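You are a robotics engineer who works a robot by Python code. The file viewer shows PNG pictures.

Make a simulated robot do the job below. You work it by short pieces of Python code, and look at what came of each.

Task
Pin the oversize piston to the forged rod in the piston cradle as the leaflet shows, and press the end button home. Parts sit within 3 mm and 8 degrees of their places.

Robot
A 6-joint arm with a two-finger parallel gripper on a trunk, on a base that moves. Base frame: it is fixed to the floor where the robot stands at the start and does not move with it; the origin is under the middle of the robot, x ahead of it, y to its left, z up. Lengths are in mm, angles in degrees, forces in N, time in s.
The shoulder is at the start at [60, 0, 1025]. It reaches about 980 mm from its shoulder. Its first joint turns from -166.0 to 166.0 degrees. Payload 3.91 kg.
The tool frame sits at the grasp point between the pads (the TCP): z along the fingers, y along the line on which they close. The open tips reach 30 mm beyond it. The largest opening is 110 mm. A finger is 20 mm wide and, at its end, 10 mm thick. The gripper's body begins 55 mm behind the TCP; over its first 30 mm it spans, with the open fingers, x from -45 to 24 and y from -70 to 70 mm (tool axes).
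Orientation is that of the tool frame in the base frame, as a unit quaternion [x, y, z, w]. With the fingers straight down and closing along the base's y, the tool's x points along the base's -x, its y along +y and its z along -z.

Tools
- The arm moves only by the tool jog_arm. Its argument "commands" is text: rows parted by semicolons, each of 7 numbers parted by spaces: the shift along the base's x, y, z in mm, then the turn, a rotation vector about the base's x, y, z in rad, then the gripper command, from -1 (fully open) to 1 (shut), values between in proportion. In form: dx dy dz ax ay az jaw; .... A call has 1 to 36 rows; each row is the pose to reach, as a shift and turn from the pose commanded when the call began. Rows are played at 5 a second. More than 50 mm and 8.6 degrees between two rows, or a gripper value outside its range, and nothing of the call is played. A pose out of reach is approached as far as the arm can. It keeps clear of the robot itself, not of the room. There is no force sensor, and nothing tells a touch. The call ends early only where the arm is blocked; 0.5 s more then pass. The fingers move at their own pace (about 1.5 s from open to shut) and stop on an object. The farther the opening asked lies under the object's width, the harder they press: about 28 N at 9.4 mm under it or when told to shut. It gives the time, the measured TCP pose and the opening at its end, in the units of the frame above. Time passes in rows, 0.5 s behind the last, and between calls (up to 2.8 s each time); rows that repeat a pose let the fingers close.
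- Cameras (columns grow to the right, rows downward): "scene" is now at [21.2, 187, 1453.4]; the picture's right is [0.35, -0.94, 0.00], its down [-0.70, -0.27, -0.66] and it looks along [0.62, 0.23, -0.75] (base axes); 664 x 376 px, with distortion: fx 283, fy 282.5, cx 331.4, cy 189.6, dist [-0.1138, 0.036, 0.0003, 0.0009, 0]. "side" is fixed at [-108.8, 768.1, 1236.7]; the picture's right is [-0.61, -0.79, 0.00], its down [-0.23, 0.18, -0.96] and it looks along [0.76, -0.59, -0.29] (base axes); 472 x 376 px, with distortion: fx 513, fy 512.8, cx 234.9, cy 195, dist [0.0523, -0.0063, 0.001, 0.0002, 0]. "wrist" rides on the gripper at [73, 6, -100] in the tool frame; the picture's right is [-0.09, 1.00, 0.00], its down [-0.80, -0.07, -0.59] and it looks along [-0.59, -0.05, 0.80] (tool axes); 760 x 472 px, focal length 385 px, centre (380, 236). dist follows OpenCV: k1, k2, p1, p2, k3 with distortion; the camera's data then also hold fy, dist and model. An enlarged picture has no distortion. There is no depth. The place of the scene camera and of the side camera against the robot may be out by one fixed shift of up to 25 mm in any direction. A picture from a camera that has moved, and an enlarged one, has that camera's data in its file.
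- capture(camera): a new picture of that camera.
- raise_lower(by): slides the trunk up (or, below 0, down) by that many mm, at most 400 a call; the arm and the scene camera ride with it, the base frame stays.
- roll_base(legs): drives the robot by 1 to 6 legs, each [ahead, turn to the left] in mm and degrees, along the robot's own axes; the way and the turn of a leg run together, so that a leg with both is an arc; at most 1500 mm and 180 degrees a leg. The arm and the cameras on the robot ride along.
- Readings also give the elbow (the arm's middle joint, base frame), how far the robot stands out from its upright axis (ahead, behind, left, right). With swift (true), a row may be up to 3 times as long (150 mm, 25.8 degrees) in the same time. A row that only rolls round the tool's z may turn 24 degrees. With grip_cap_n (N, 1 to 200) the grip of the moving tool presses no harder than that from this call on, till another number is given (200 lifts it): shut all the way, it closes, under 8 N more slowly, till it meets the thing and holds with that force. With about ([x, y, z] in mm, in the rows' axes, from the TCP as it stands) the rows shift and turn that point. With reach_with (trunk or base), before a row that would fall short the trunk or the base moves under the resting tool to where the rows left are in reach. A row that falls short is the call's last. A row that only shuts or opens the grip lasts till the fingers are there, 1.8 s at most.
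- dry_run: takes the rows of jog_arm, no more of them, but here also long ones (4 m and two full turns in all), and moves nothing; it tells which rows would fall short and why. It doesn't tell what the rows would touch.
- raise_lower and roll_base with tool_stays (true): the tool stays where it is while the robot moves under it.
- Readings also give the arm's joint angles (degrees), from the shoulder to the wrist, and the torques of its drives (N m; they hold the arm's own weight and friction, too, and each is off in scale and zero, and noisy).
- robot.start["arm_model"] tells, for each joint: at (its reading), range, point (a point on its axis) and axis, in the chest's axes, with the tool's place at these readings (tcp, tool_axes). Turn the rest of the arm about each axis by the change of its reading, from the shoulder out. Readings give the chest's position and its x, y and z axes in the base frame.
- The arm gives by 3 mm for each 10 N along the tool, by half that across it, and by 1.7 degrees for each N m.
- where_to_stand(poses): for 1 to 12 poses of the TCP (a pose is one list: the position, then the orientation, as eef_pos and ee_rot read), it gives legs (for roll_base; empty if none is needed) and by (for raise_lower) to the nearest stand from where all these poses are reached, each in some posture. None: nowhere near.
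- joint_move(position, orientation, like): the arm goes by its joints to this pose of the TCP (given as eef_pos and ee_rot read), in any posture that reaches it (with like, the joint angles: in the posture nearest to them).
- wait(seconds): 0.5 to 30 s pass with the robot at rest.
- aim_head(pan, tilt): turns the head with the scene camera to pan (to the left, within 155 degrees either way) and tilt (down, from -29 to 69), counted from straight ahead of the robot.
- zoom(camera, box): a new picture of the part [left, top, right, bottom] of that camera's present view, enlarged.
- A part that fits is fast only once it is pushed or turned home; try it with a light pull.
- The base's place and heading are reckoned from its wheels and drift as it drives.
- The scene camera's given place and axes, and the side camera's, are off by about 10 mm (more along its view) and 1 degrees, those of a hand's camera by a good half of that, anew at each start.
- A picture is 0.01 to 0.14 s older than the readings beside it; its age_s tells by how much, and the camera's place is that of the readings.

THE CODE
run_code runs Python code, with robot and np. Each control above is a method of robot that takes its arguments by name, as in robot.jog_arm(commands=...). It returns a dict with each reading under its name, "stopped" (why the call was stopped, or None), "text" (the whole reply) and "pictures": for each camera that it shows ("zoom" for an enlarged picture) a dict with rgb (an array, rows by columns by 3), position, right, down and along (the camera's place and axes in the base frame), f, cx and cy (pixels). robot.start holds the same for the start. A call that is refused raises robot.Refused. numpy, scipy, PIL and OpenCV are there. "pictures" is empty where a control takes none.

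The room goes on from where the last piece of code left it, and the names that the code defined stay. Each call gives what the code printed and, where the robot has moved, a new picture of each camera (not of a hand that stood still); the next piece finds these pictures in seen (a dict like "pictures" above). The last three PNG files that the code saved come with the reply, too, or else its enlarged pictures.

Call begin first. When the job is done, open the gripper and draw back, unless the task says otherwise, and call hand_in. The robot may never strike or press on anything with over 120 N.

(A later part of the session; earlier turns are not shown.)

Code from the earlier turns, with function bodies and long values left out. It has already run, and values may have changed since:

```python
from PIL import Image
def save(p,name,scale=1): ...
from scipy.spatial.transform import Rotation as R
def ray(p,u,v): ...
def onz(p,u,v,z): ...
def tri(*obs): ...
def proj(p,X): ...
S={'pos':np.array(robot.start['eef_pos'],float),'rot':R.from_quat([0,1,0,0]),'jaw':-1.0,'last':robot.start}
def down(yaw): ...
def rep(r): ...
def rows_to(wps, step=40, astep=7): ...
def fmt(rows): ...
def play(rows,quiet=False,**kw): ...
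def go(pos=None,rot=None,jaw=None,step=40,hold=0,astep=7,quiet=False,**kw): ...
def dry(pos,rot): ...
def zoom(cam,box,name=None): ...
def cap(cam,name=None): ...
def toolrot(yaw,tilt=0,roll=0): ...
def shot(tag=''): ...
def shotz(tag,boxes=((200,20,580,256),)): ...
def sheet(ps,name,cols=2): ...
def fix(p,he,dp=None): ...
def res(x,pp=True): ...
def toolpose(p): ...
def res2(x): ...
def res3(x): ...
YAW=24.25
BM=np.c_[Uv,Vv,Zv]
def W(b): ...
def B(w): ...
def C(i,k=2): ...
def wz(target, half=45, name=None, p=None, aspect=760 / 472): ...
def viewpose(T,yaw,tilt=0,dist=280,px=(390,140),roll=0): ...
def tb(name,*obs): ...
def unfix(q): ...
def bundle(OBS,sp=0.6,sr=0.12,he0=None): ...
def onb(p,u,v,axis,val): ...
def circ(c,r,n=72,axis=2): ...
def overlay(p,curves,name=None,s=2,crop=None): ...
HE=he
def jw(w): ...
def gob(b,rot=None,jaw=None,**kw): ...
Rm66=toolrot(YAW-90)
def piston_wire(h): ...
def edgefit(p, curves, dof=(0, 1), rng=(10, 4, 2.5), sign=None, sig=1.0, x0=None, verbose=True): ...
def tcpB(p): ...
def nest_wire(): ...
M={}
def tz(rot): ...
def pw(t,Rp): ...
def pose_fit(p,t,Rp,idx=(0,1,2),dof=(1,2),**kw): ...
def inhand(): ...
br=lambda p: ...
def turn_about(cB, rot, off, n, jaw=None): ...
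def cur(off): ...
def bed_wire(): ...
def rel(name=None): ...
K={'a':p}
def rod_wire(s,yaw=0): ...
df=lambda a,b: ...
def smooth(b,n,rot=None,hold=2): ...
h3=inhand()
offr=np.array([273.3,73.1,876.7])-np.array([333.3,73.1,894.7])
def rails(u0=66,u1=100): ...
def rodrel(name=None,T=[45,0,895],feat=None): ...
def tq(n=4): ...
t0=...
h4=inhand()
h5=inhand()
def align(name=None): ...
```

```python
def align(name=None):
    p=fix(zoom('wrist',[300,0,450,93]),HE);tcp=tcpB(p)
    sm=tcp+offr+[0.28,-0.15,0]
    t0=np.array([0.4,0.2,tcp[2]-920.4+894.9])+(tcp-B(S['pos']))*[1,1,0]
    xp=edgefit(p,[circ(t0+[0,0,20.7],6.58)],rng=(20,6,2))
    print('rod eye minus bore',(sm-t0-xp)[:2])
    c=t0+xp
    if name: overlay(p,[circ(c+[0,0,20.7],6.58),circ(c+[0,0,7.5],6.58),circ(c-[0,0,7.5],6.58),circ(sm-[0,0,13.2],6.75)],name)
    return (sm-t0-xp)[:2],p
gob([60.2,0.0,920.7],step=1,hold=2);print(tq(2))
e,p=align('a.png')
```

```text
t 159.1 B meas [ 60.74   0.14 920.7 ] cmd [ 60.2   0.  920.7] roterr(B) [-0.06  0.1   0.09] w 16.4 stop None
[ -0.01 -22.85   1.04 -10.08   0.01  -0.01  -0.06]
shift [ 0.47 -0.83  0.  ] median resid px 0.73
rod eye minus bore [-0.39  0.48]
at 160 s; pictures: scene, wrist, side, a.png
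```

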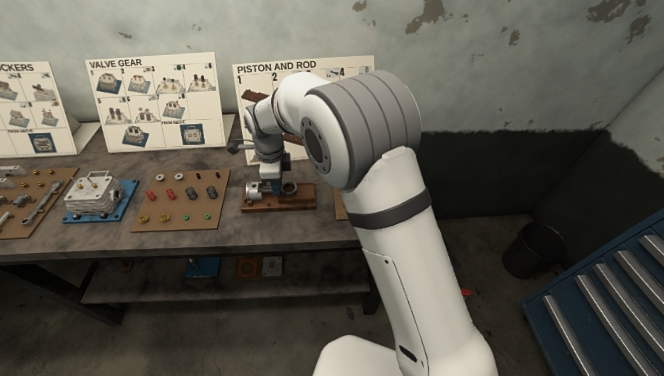

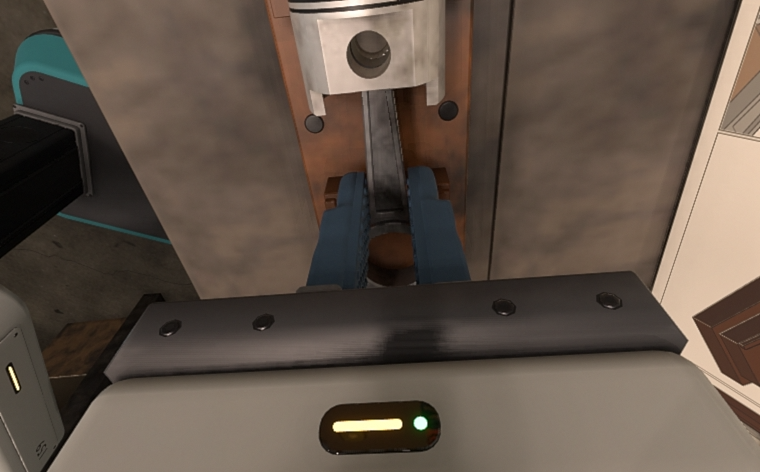

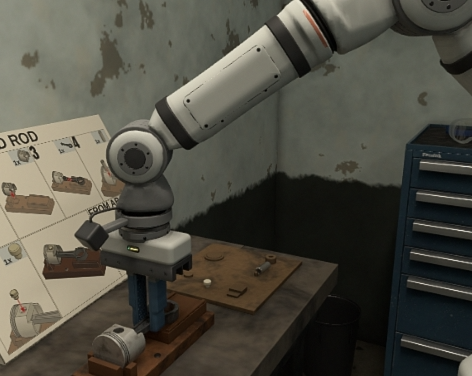

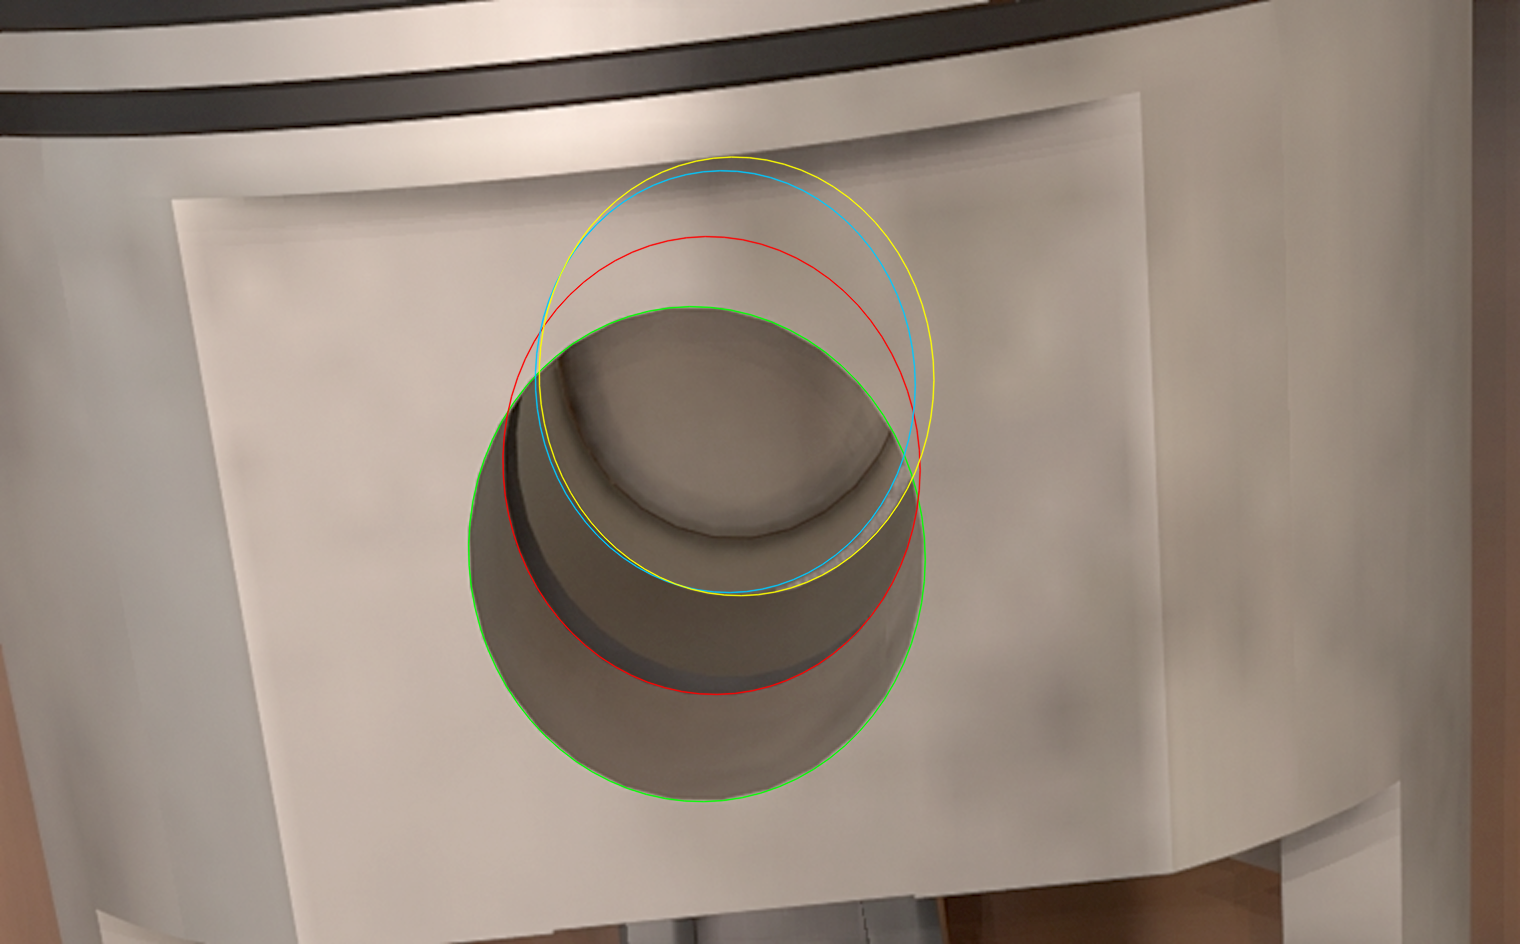

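```python
gob([60.45,-0.45,920.4],step=1,hold=3);print(tq(2))
e,p=align('a.png')
```

```text
t 160.6 B meas [ 60.86   0.41 919.4 ] cmd [ 60.45  -0.45 920.4 ] roterr(B) [-0.06  0.1   0.09] w 16.4 stop None
[ -0.05 -22.67   0.95 -10.06   0.01   0.01  -0.06]
shift [-0.02 -0.64  0.  ] median resid px 0.24
rod eye minus bore [ 0.35 -0.16]
at 161 s; pictures: scene, wrist, side, a.png
```

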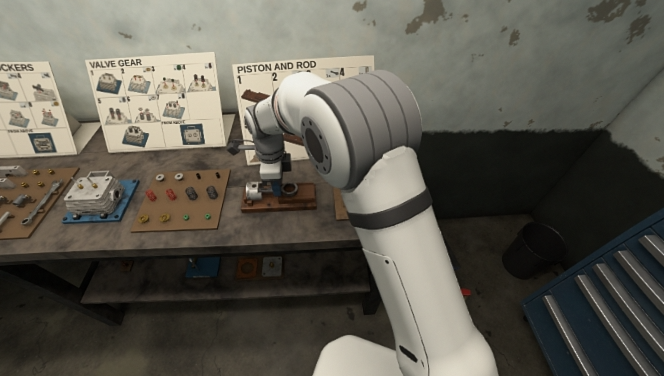

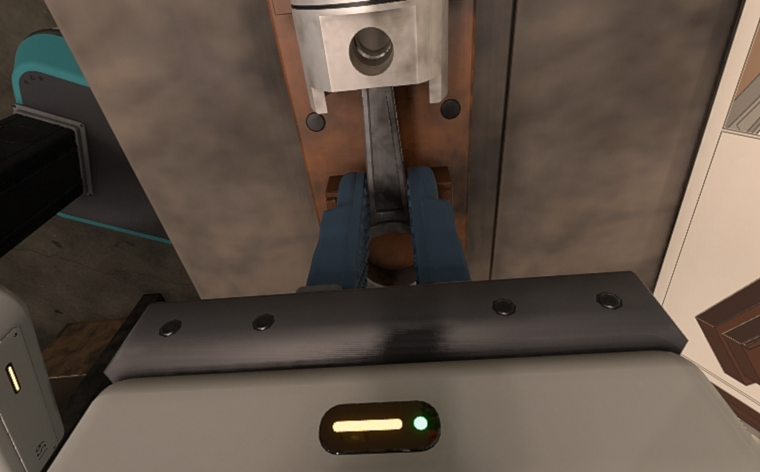

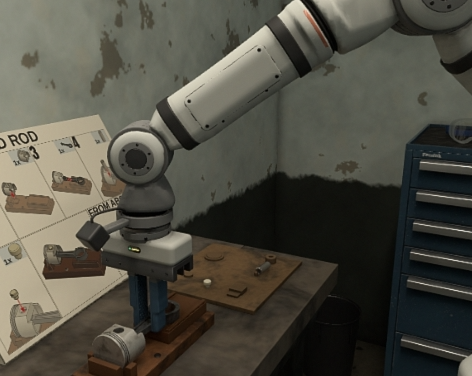

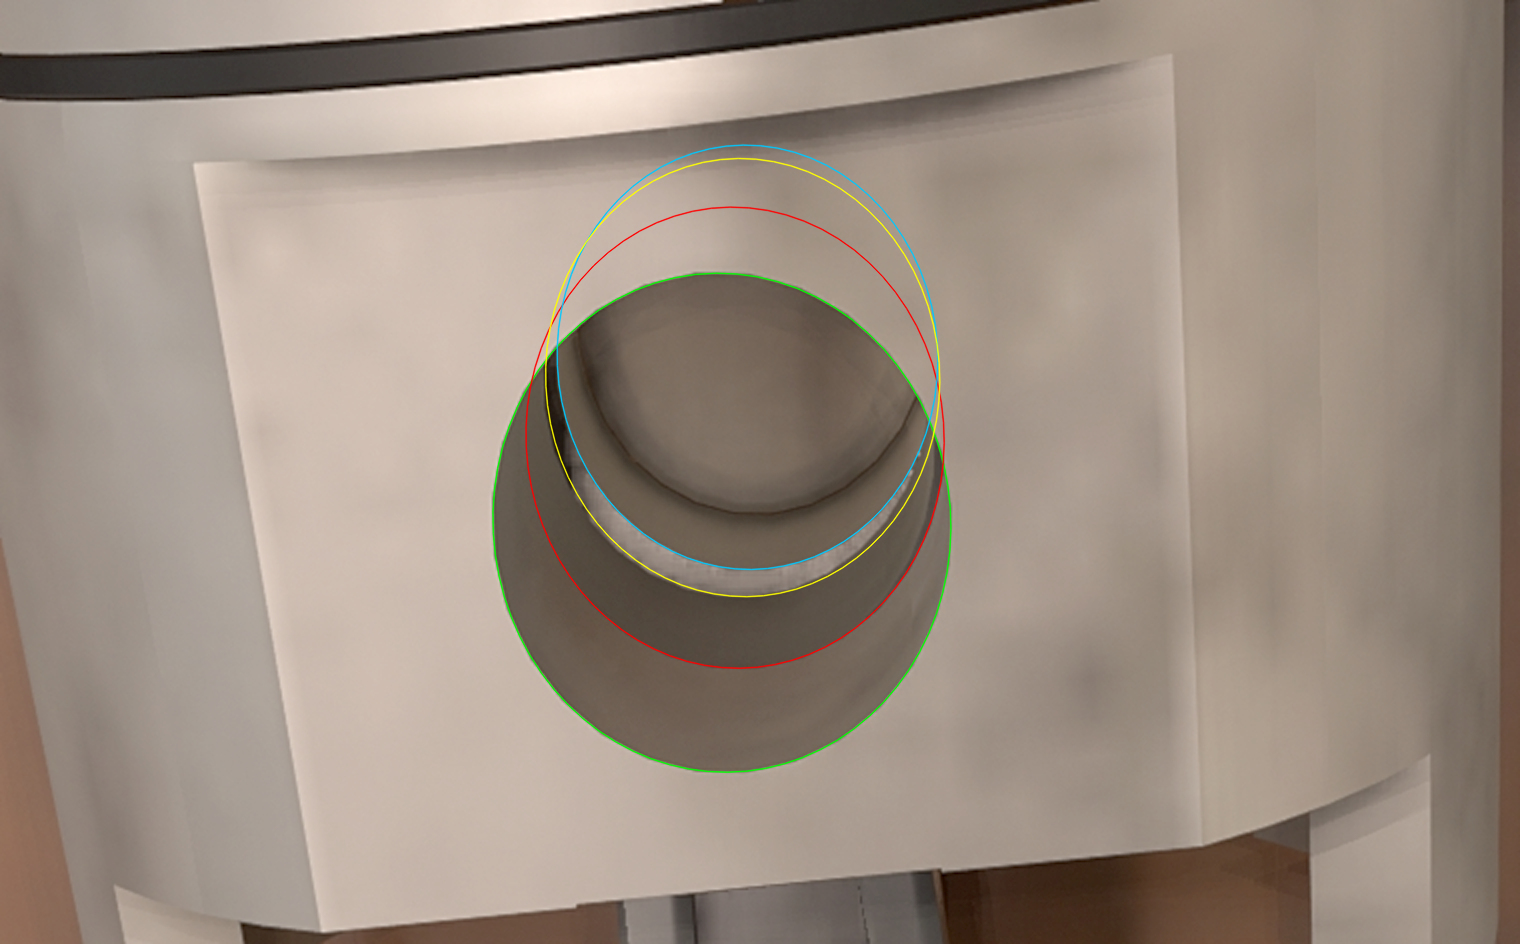

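```python
gob([60.2,-0.35,920.1],step=1,hold=3);print(tq(2))
e,p=align('a.png')
```

```text
t 162.1 B meas [ 60.86   0.41 919.3 ] cmd [ 60.2   -0.35 920.1 ] roterr(B) [-0.06  0.1   0.09] w 16.4 stop None
[ -0.01 -22.7    1.02 -10.05   0.01   0.    -0.04]
shift [-0.26 -0.54  0.  ] median resid px 0.23
rod eye minus bore [ 0.34 -0.16]
at 163 s; pictures: scene, wrist, side, a.png
```

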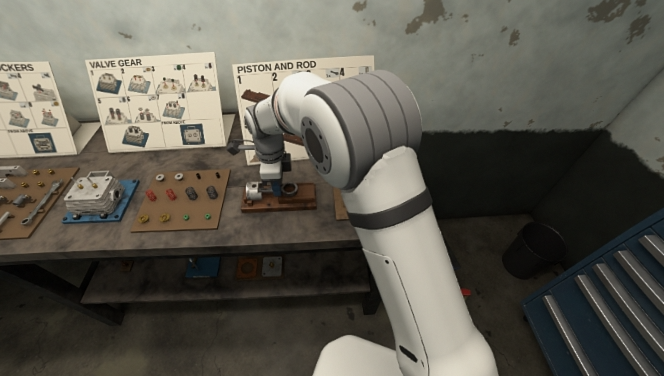

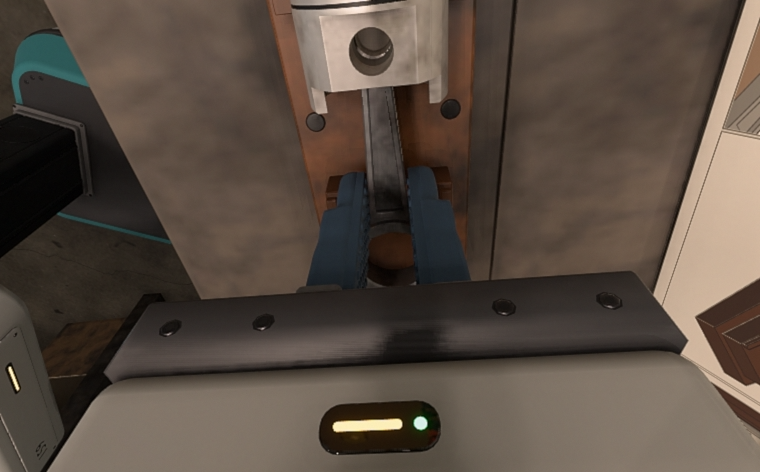

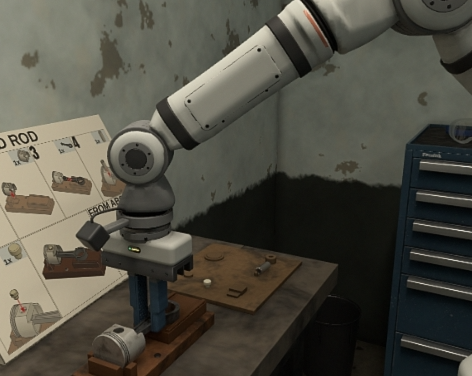

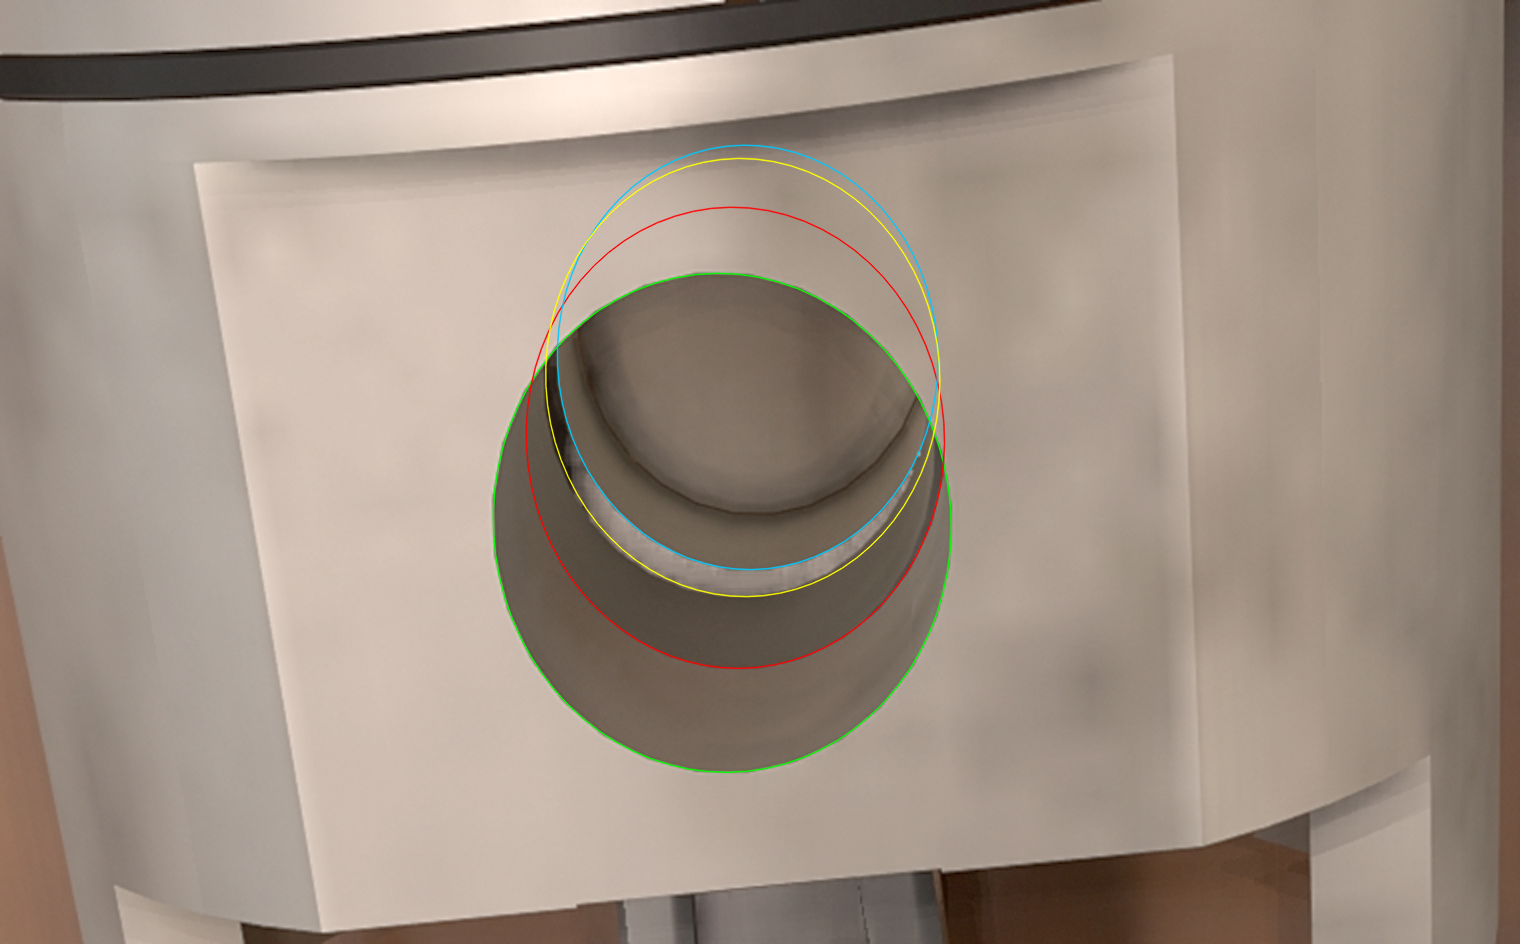

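```python
gob([60.15,-0.3,919.7],step=1,hold=3);print(tq(2))
e,p=align('a.png')
```

```text
t 163.6 B meas [ 60.86   0.41 919.3 ] cmd [ 60.15  -0.3  919.7 ] roterr(B) [-0.06  0.1   0.09] w 16.4 stop None
[ -0.03 -22.75   1.1  -10.14   0.01   0.01  -0.04]
shift [-0.31 -0.49  0.  ] median resid px 0.22
rod eye minus bore [ 0.34 -0.16]
at 164 s; pictures: scene, wrist, side, a.png
```

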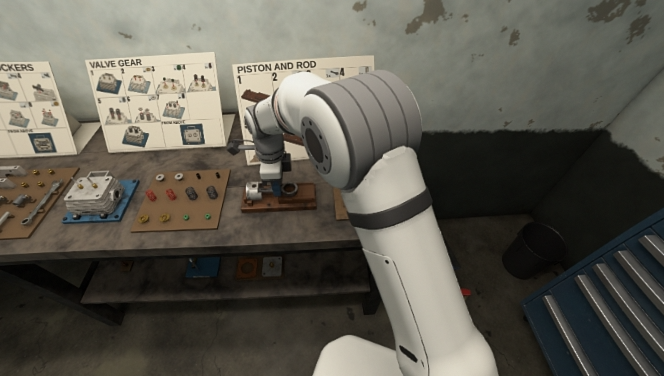

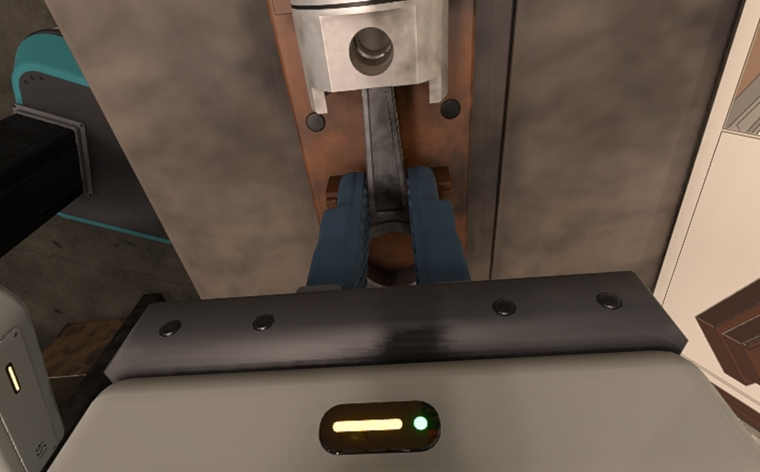

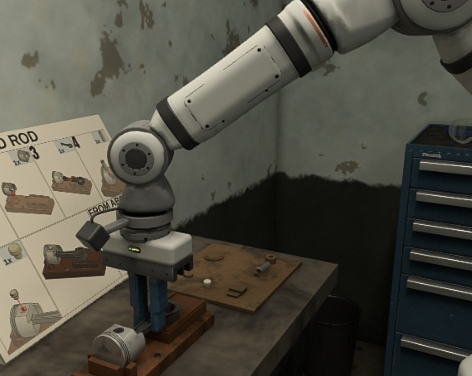

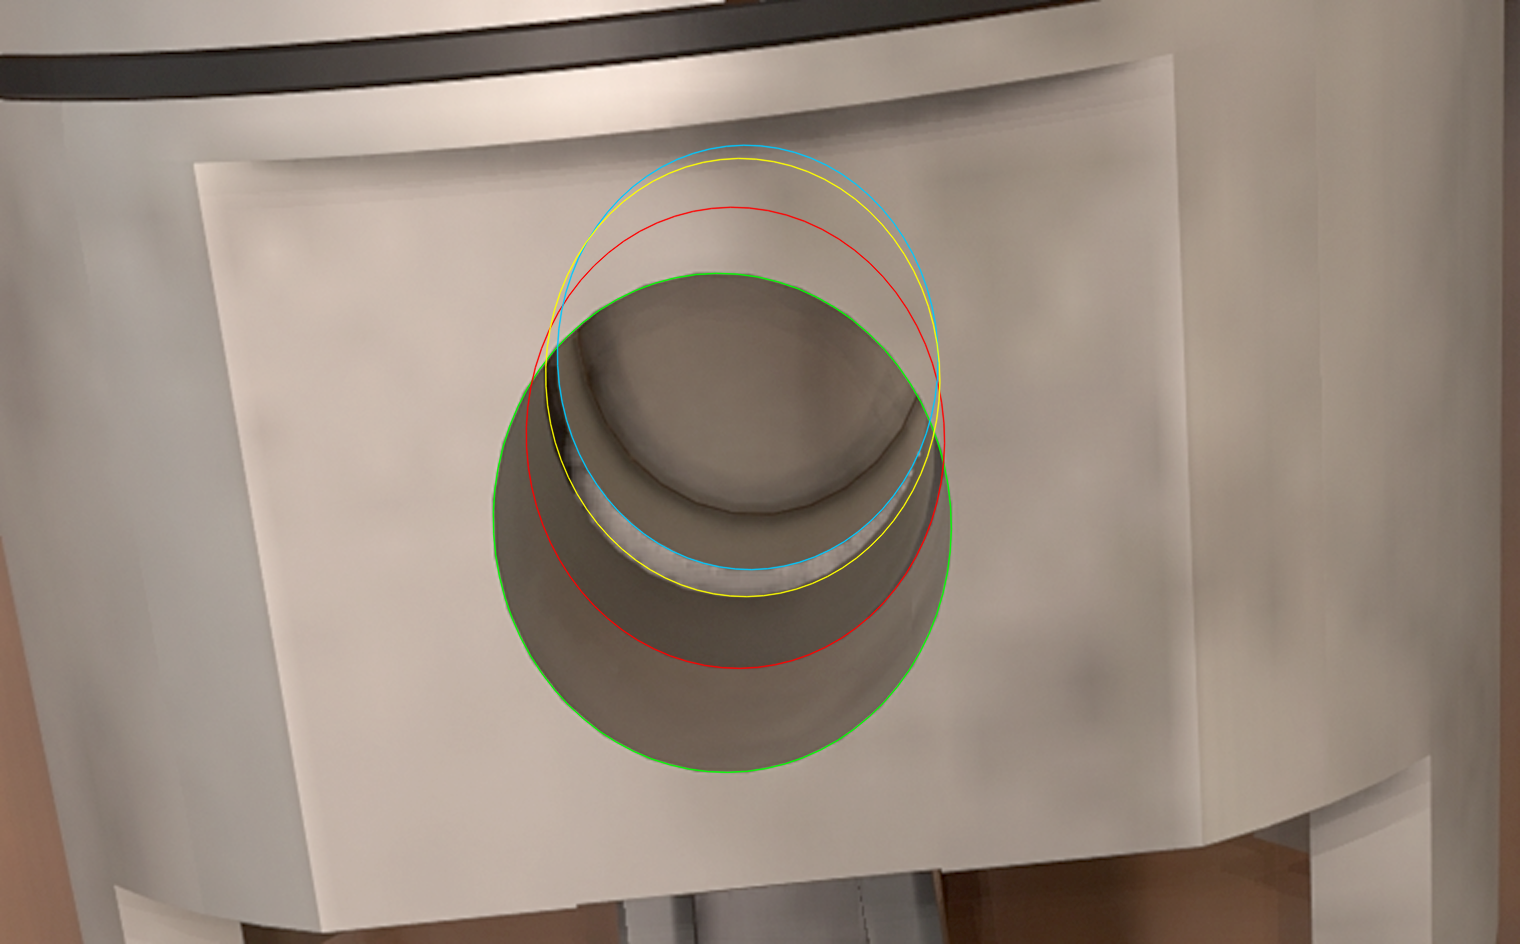

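```python
gob([62.4,-0.3,921.0],step=5,hold=2)
gob([60.2,-0.3,920.3],step=5,hold=3);print(tq(2))
e,p=align('a.png')
```

```text
t 164.9 B meas [ 62.67  -1.17 921.  ] cmd [ 62.4  -0.3 921. ] roterr(B) [-0.06  0.1   0.09] w 16.4 stop None
t 165.8 B meas [ 61.39   0.61 919.3 ] cmd [ 60.2  -0.3 920.3] roterr(B) [-0.06  0.1   0.09] w 16.4 stop None
[ -0.   -22.34   1.05  -9.76  -0.01   0.03  -0.06]
shift [ 0.22 -0.9   0.  ] median resid px 0.3
rod eye minus bore [-0.14  0.25]
at 166 s; pictures: scene, wrist, side, a.png
```

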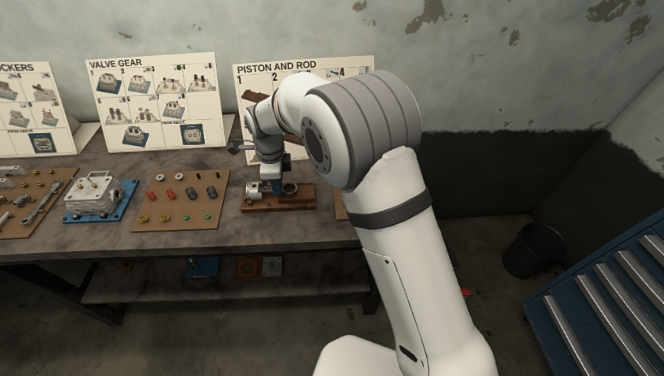

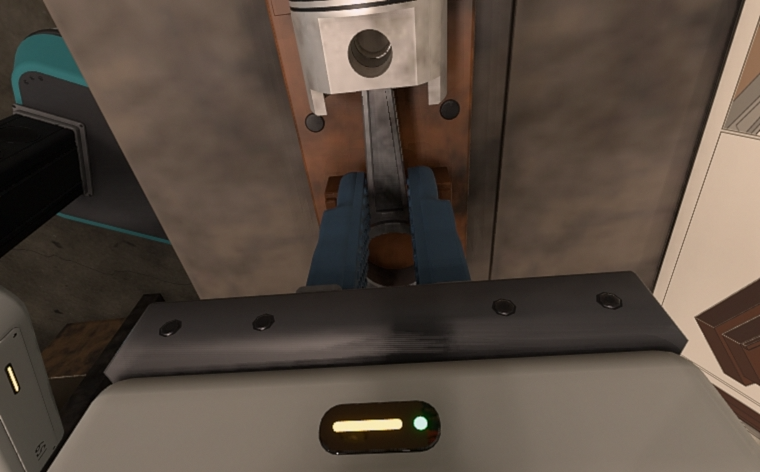

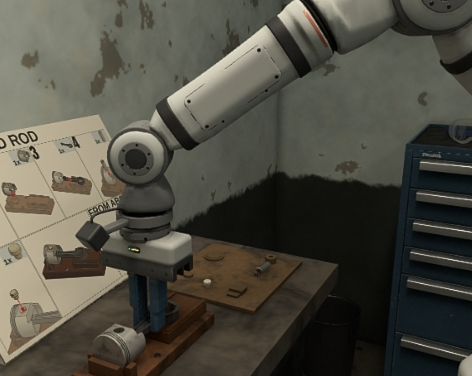

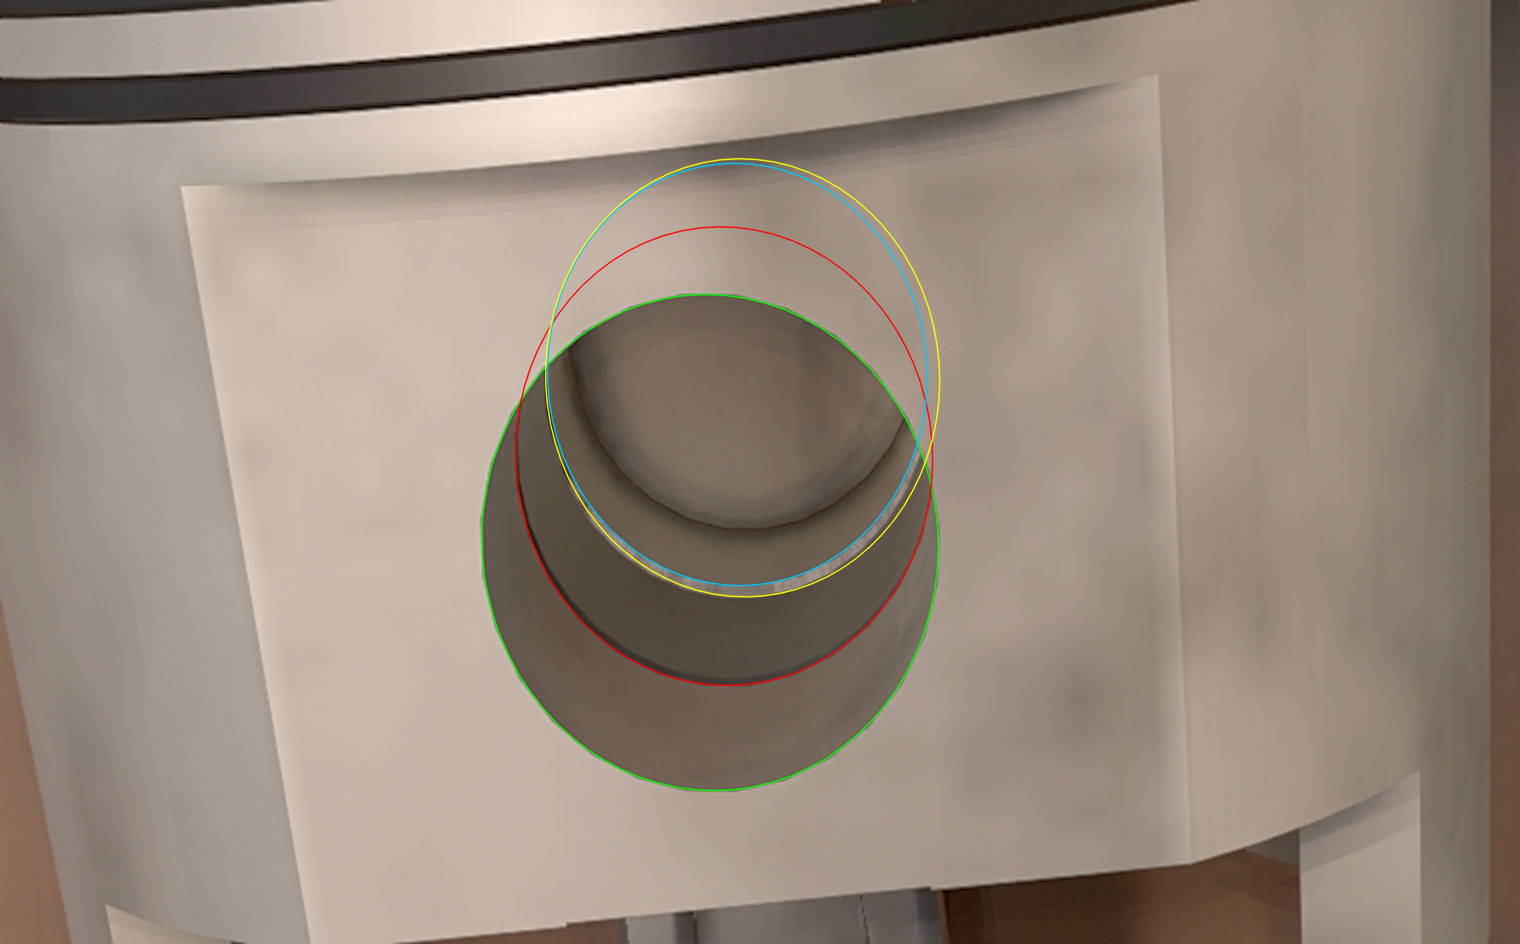

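```python
go(jaw=jw(23),hold=3,quiet=True);print(S['last']['grip_width'])
e,p=align('a.png')
gob([60.2,-0.3,940],step=5,quiet=True)
pos,rot=viewpose(W([0.4,0.2,915]),YAW-90,12,175,px=(380,70));print(B(pos))
gob([60.2,-0.3,965],quiet=True)
go(pos,rot,jaw=jw(60),hold=3)
p=wz(W([0.4,0.2,912]),14,'b.png');K['b']=p;print(B(p['position']))
zoom('side',[85,285,200,376],'c.png')
```

```text
23.0
shift [ 0.3  -1.04  0.  ] median resid px 0.55
rod eye minus bore [-0.22  0.39]
[ 54.39  -0.45 958.19]
t 170.6 pos [437.9, 479.7, 957.9] cmd [436.55 479.15 958.19] rot err [-0.14  0.11  0.24] w 59.7 stopped None
[  -1.72    7.33 1089.02]
at 171 s; pictures: scene, wrist, side, a.png, b.png, c.png
```

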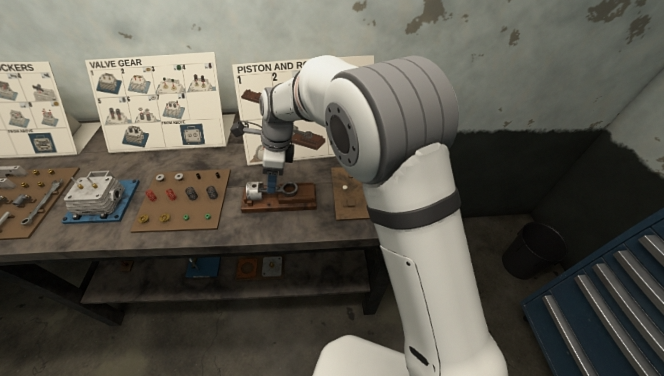

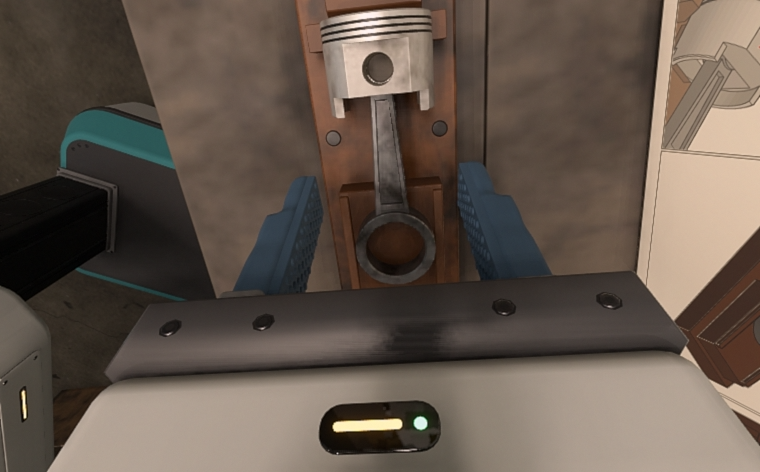

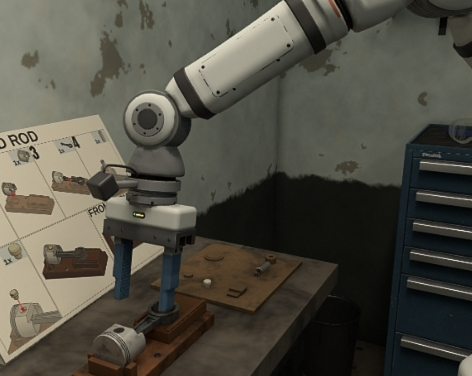

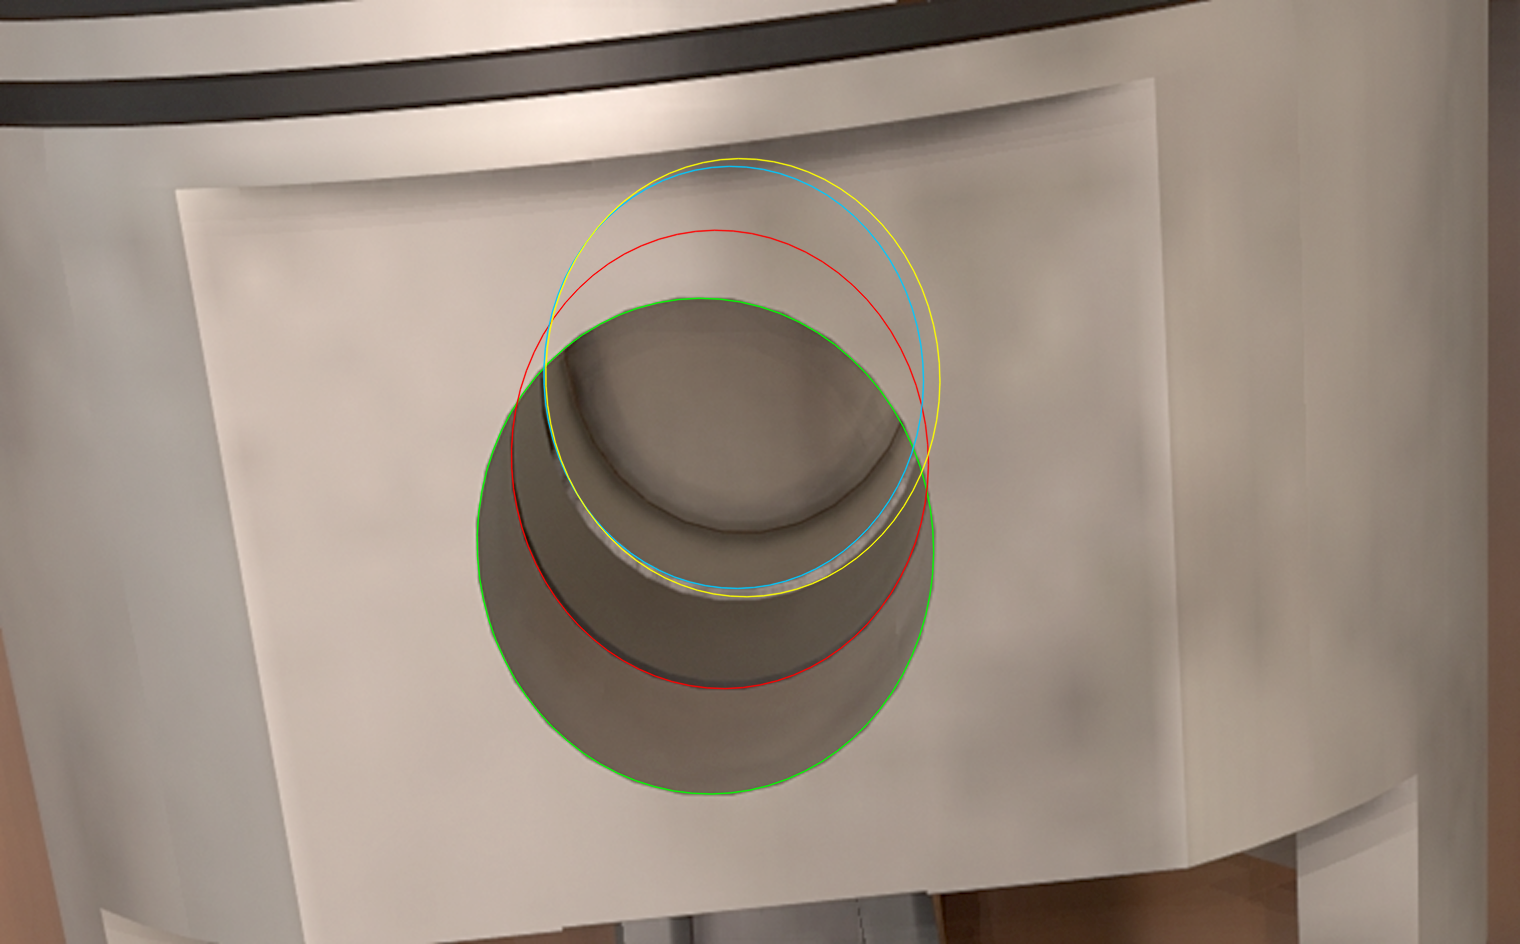

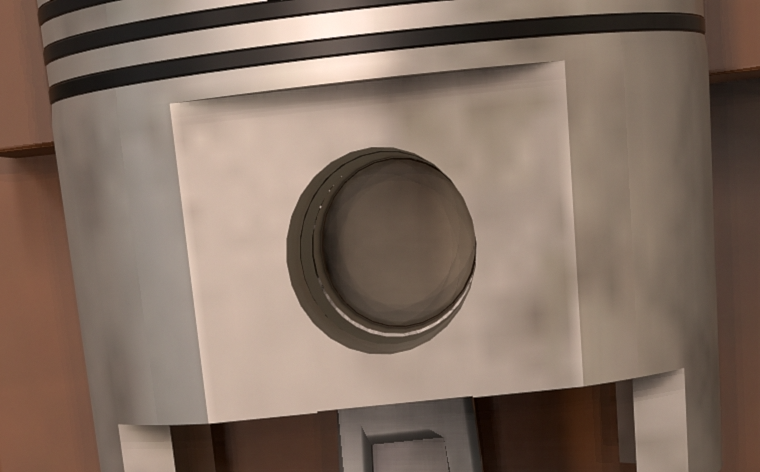

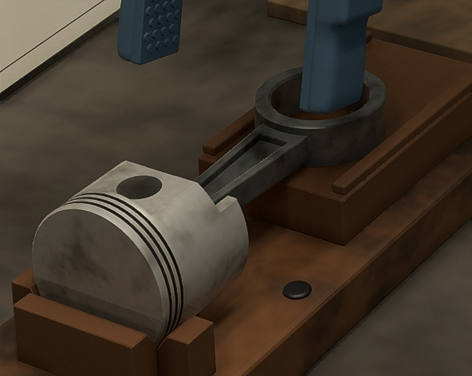

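```python
A=25;PINY=-5.8
Rpp=toolrot(YAW-90+PINY,-A);Rpi=toolrot(YAW-90,90-A)
def tB(rot): return (rot.as_matrix().T@BM).T   # columns: tool axes in B
print(tB(Rpp),tB(Rpi))
rows=[(W([330,-32,930]),Rpp,0),(W([330,-32,890]),Rpp,0),(W([300,-32,940]),toolrot(YAW-90,20),0),(W([280,-32,950]),Rpi,0),(W([150,0,970]),Rpi,0),(W([25,0,970]),Rpi,0),(W([25,0,935]),Rpi,0)]
print(robot.dry_run(commands=fmt(rows))['text'])
gob([200,-20,990],Rm66,jw(30),quiet=True)
gob([385,-35,950],toolrot(YAW-90+PINY,10),jw(60),hold=3)
M['pin1']=p=wz(W([350,-33,865]),28,'a.png')
```

```text
[[-0.9   0.1   0.42]
 [ 0.09  0.99 -0.04]
 [-0.42  0.   -0.91]] [[-0.42 -0.   -0.91]
 [-0.    1.   -0.  ]
 [ 0.91  0.   -0.42]]
every row is in reach
t 173.6 B meas [386.95 -33.63 947.9 ] cmd [385. -35. 950.] roterr(B) [0.1  0.09 0.17] w 59.4 stop None
at 174 s; pictures: scene, wrist, side, a.png
```

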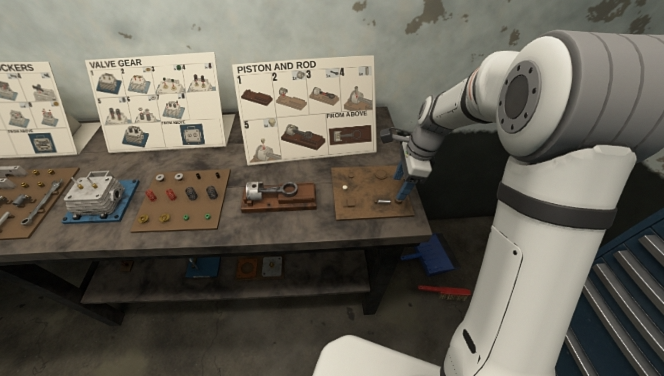

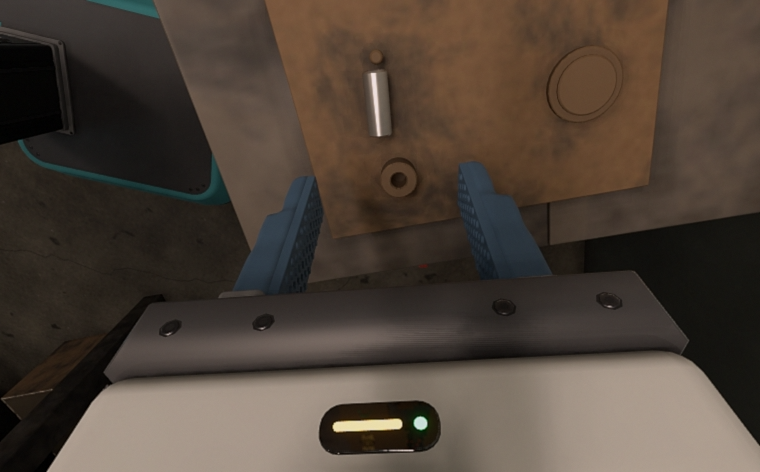

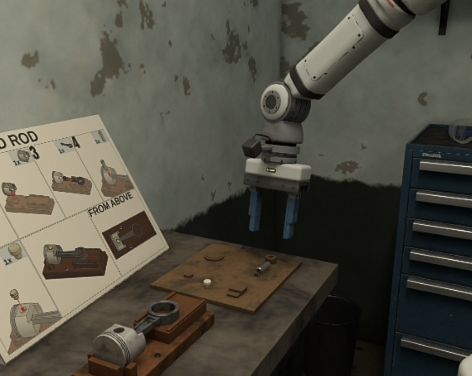

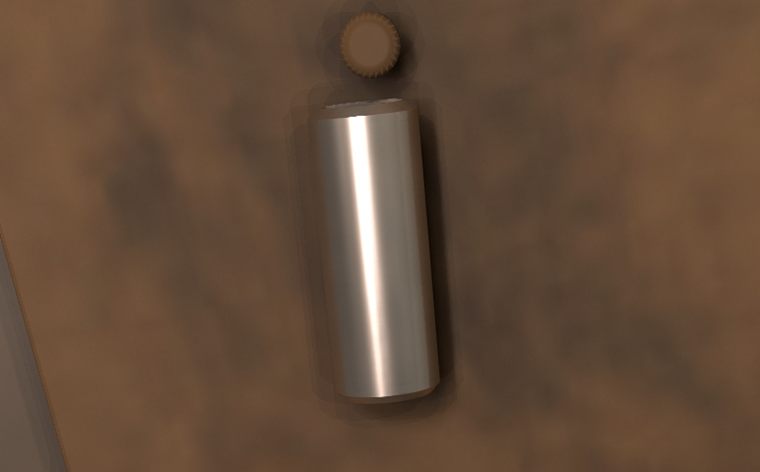

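```python
def cyl_wire(p,e0,ax,L=33.,r=6.45,ch=1.0):
    e0=np.asarray(e0,float);ax=np.asarray(ax,float);ax=ax/np.linalg.norm(ax)
    cam=B(p['position']);n1=cam-e0;n1-=ax*(n1@ax);d=np.linalg.norm(n1);n1/=d;n2=np.cross(ax,n1)
    ca=r/d;sa=np.sqrt(1-ca*ca);t=np.linspace(0,2*np.pi,73)[:,None]
    out=[np.array([e0+ax*s+r*(ca*n1+k*sa*n2) for s in(ch,L-ch)]) for k in(1,-1)]
    for s,rr in((0,r-ch),(ch,r),(L-ch,r),(L,r-ch)): out.append(e0+ax*s+rr*(np.cos(t)*n1+np.sin(t)*n2))
    return out
p=M['pin1']
a=onb(p,364.5,103,2,865);b=onb(p,387,395,2,865);print(a,b,np.linalg.norm(a-b),np.degrees(np.arctan2(*(b-a)[[1,0]])),'peg',onb(p,369.5,45,2,865))
overlay(p,cyl_wire(p,a,b-a),'a.png',crop=(250,0,520,440))
Image.fromarray(br(p)[:440,250:520]).resize((540,880),Image.BICUBIC).save('b.png')
```

```text
[335.33 -32.02 865.  ] [368.35 -36.02 865.  ] 33.26037001128644 -6.907770426646357 peg [329.52 -30.24 865.  ]
at 174 s; pictures: a.png, b.png
```

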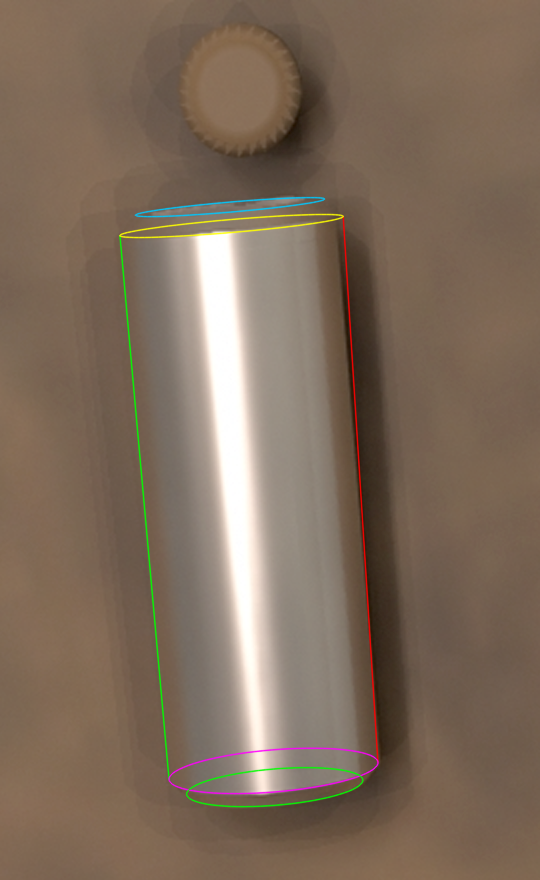

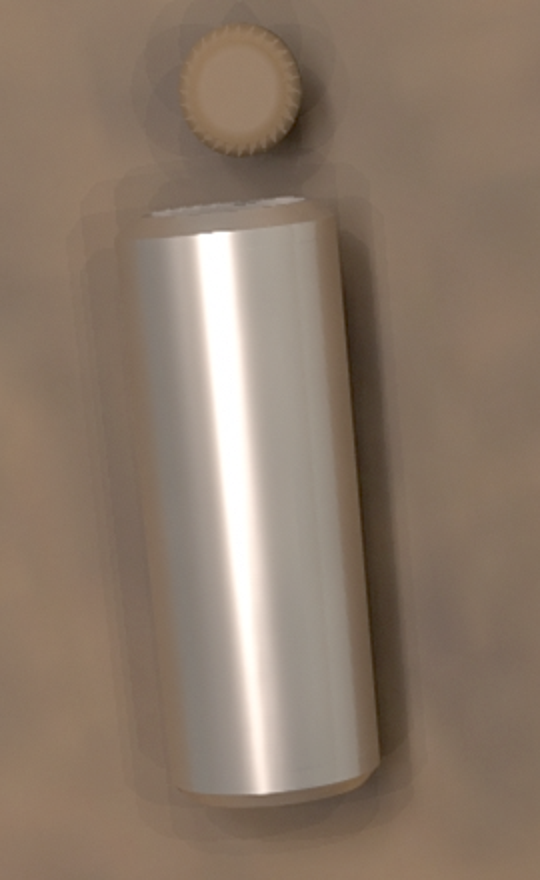

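```python
PINY=-6.4;Rpp=toolrot(YAW-90+PINY,-A)
pax=np.array([np.cos(np.radians(PINY)),np.sin(np.radians(PINY)),0]);pe0=np.array([335.6,-32.2,864.9])
Tb=tB(Rpp);corner=pe0+3.7*pax;corner[2]=859.3
pk=corner-9.7*Tb[:,0]-30*Tb[:,2];print(pk)
gob(pk+[0,0,35],Rpp,jw(28),hold=1,step=25)
gob(pk+[0,0,5],step=10,hold=2)
p=wz(W([345,-33,868]),20)
w=cyl_wire(p,pe0,pax,r=6.35)
x=edgefit(p,[w[2],w[0],w[1]],dof=(1,2),rng=(16,6,2));print('tcp',tcpB(p)-x,tcpB(p))
overlay(p,[c+x for c in w],'a.png')
zoom('side',[225,230,305,294],'b.png')
```

```text
[335.41 -32.18 890.59]
t 175.3 B meas [334.04 -32.27 925.3 ] cmd [335.41 -32.18 925.59] roterr(B) [0.25 0.13 0.03] w 27.8 stop None
t 176.5 B meas [335.09 -32.86 894.7 ] cmd [335.41 -32.18 895.59] roterr(B) [0.19 0.23 0.02] w 27.8 stop None
shift [0.   0.85 0.57] median resid px 0.91
tcp [337.07 -32.79 894.04] [337.07 -31.93 894.61]
at 176 s; pictures: scene, wrist, side, a.png, b.png
```

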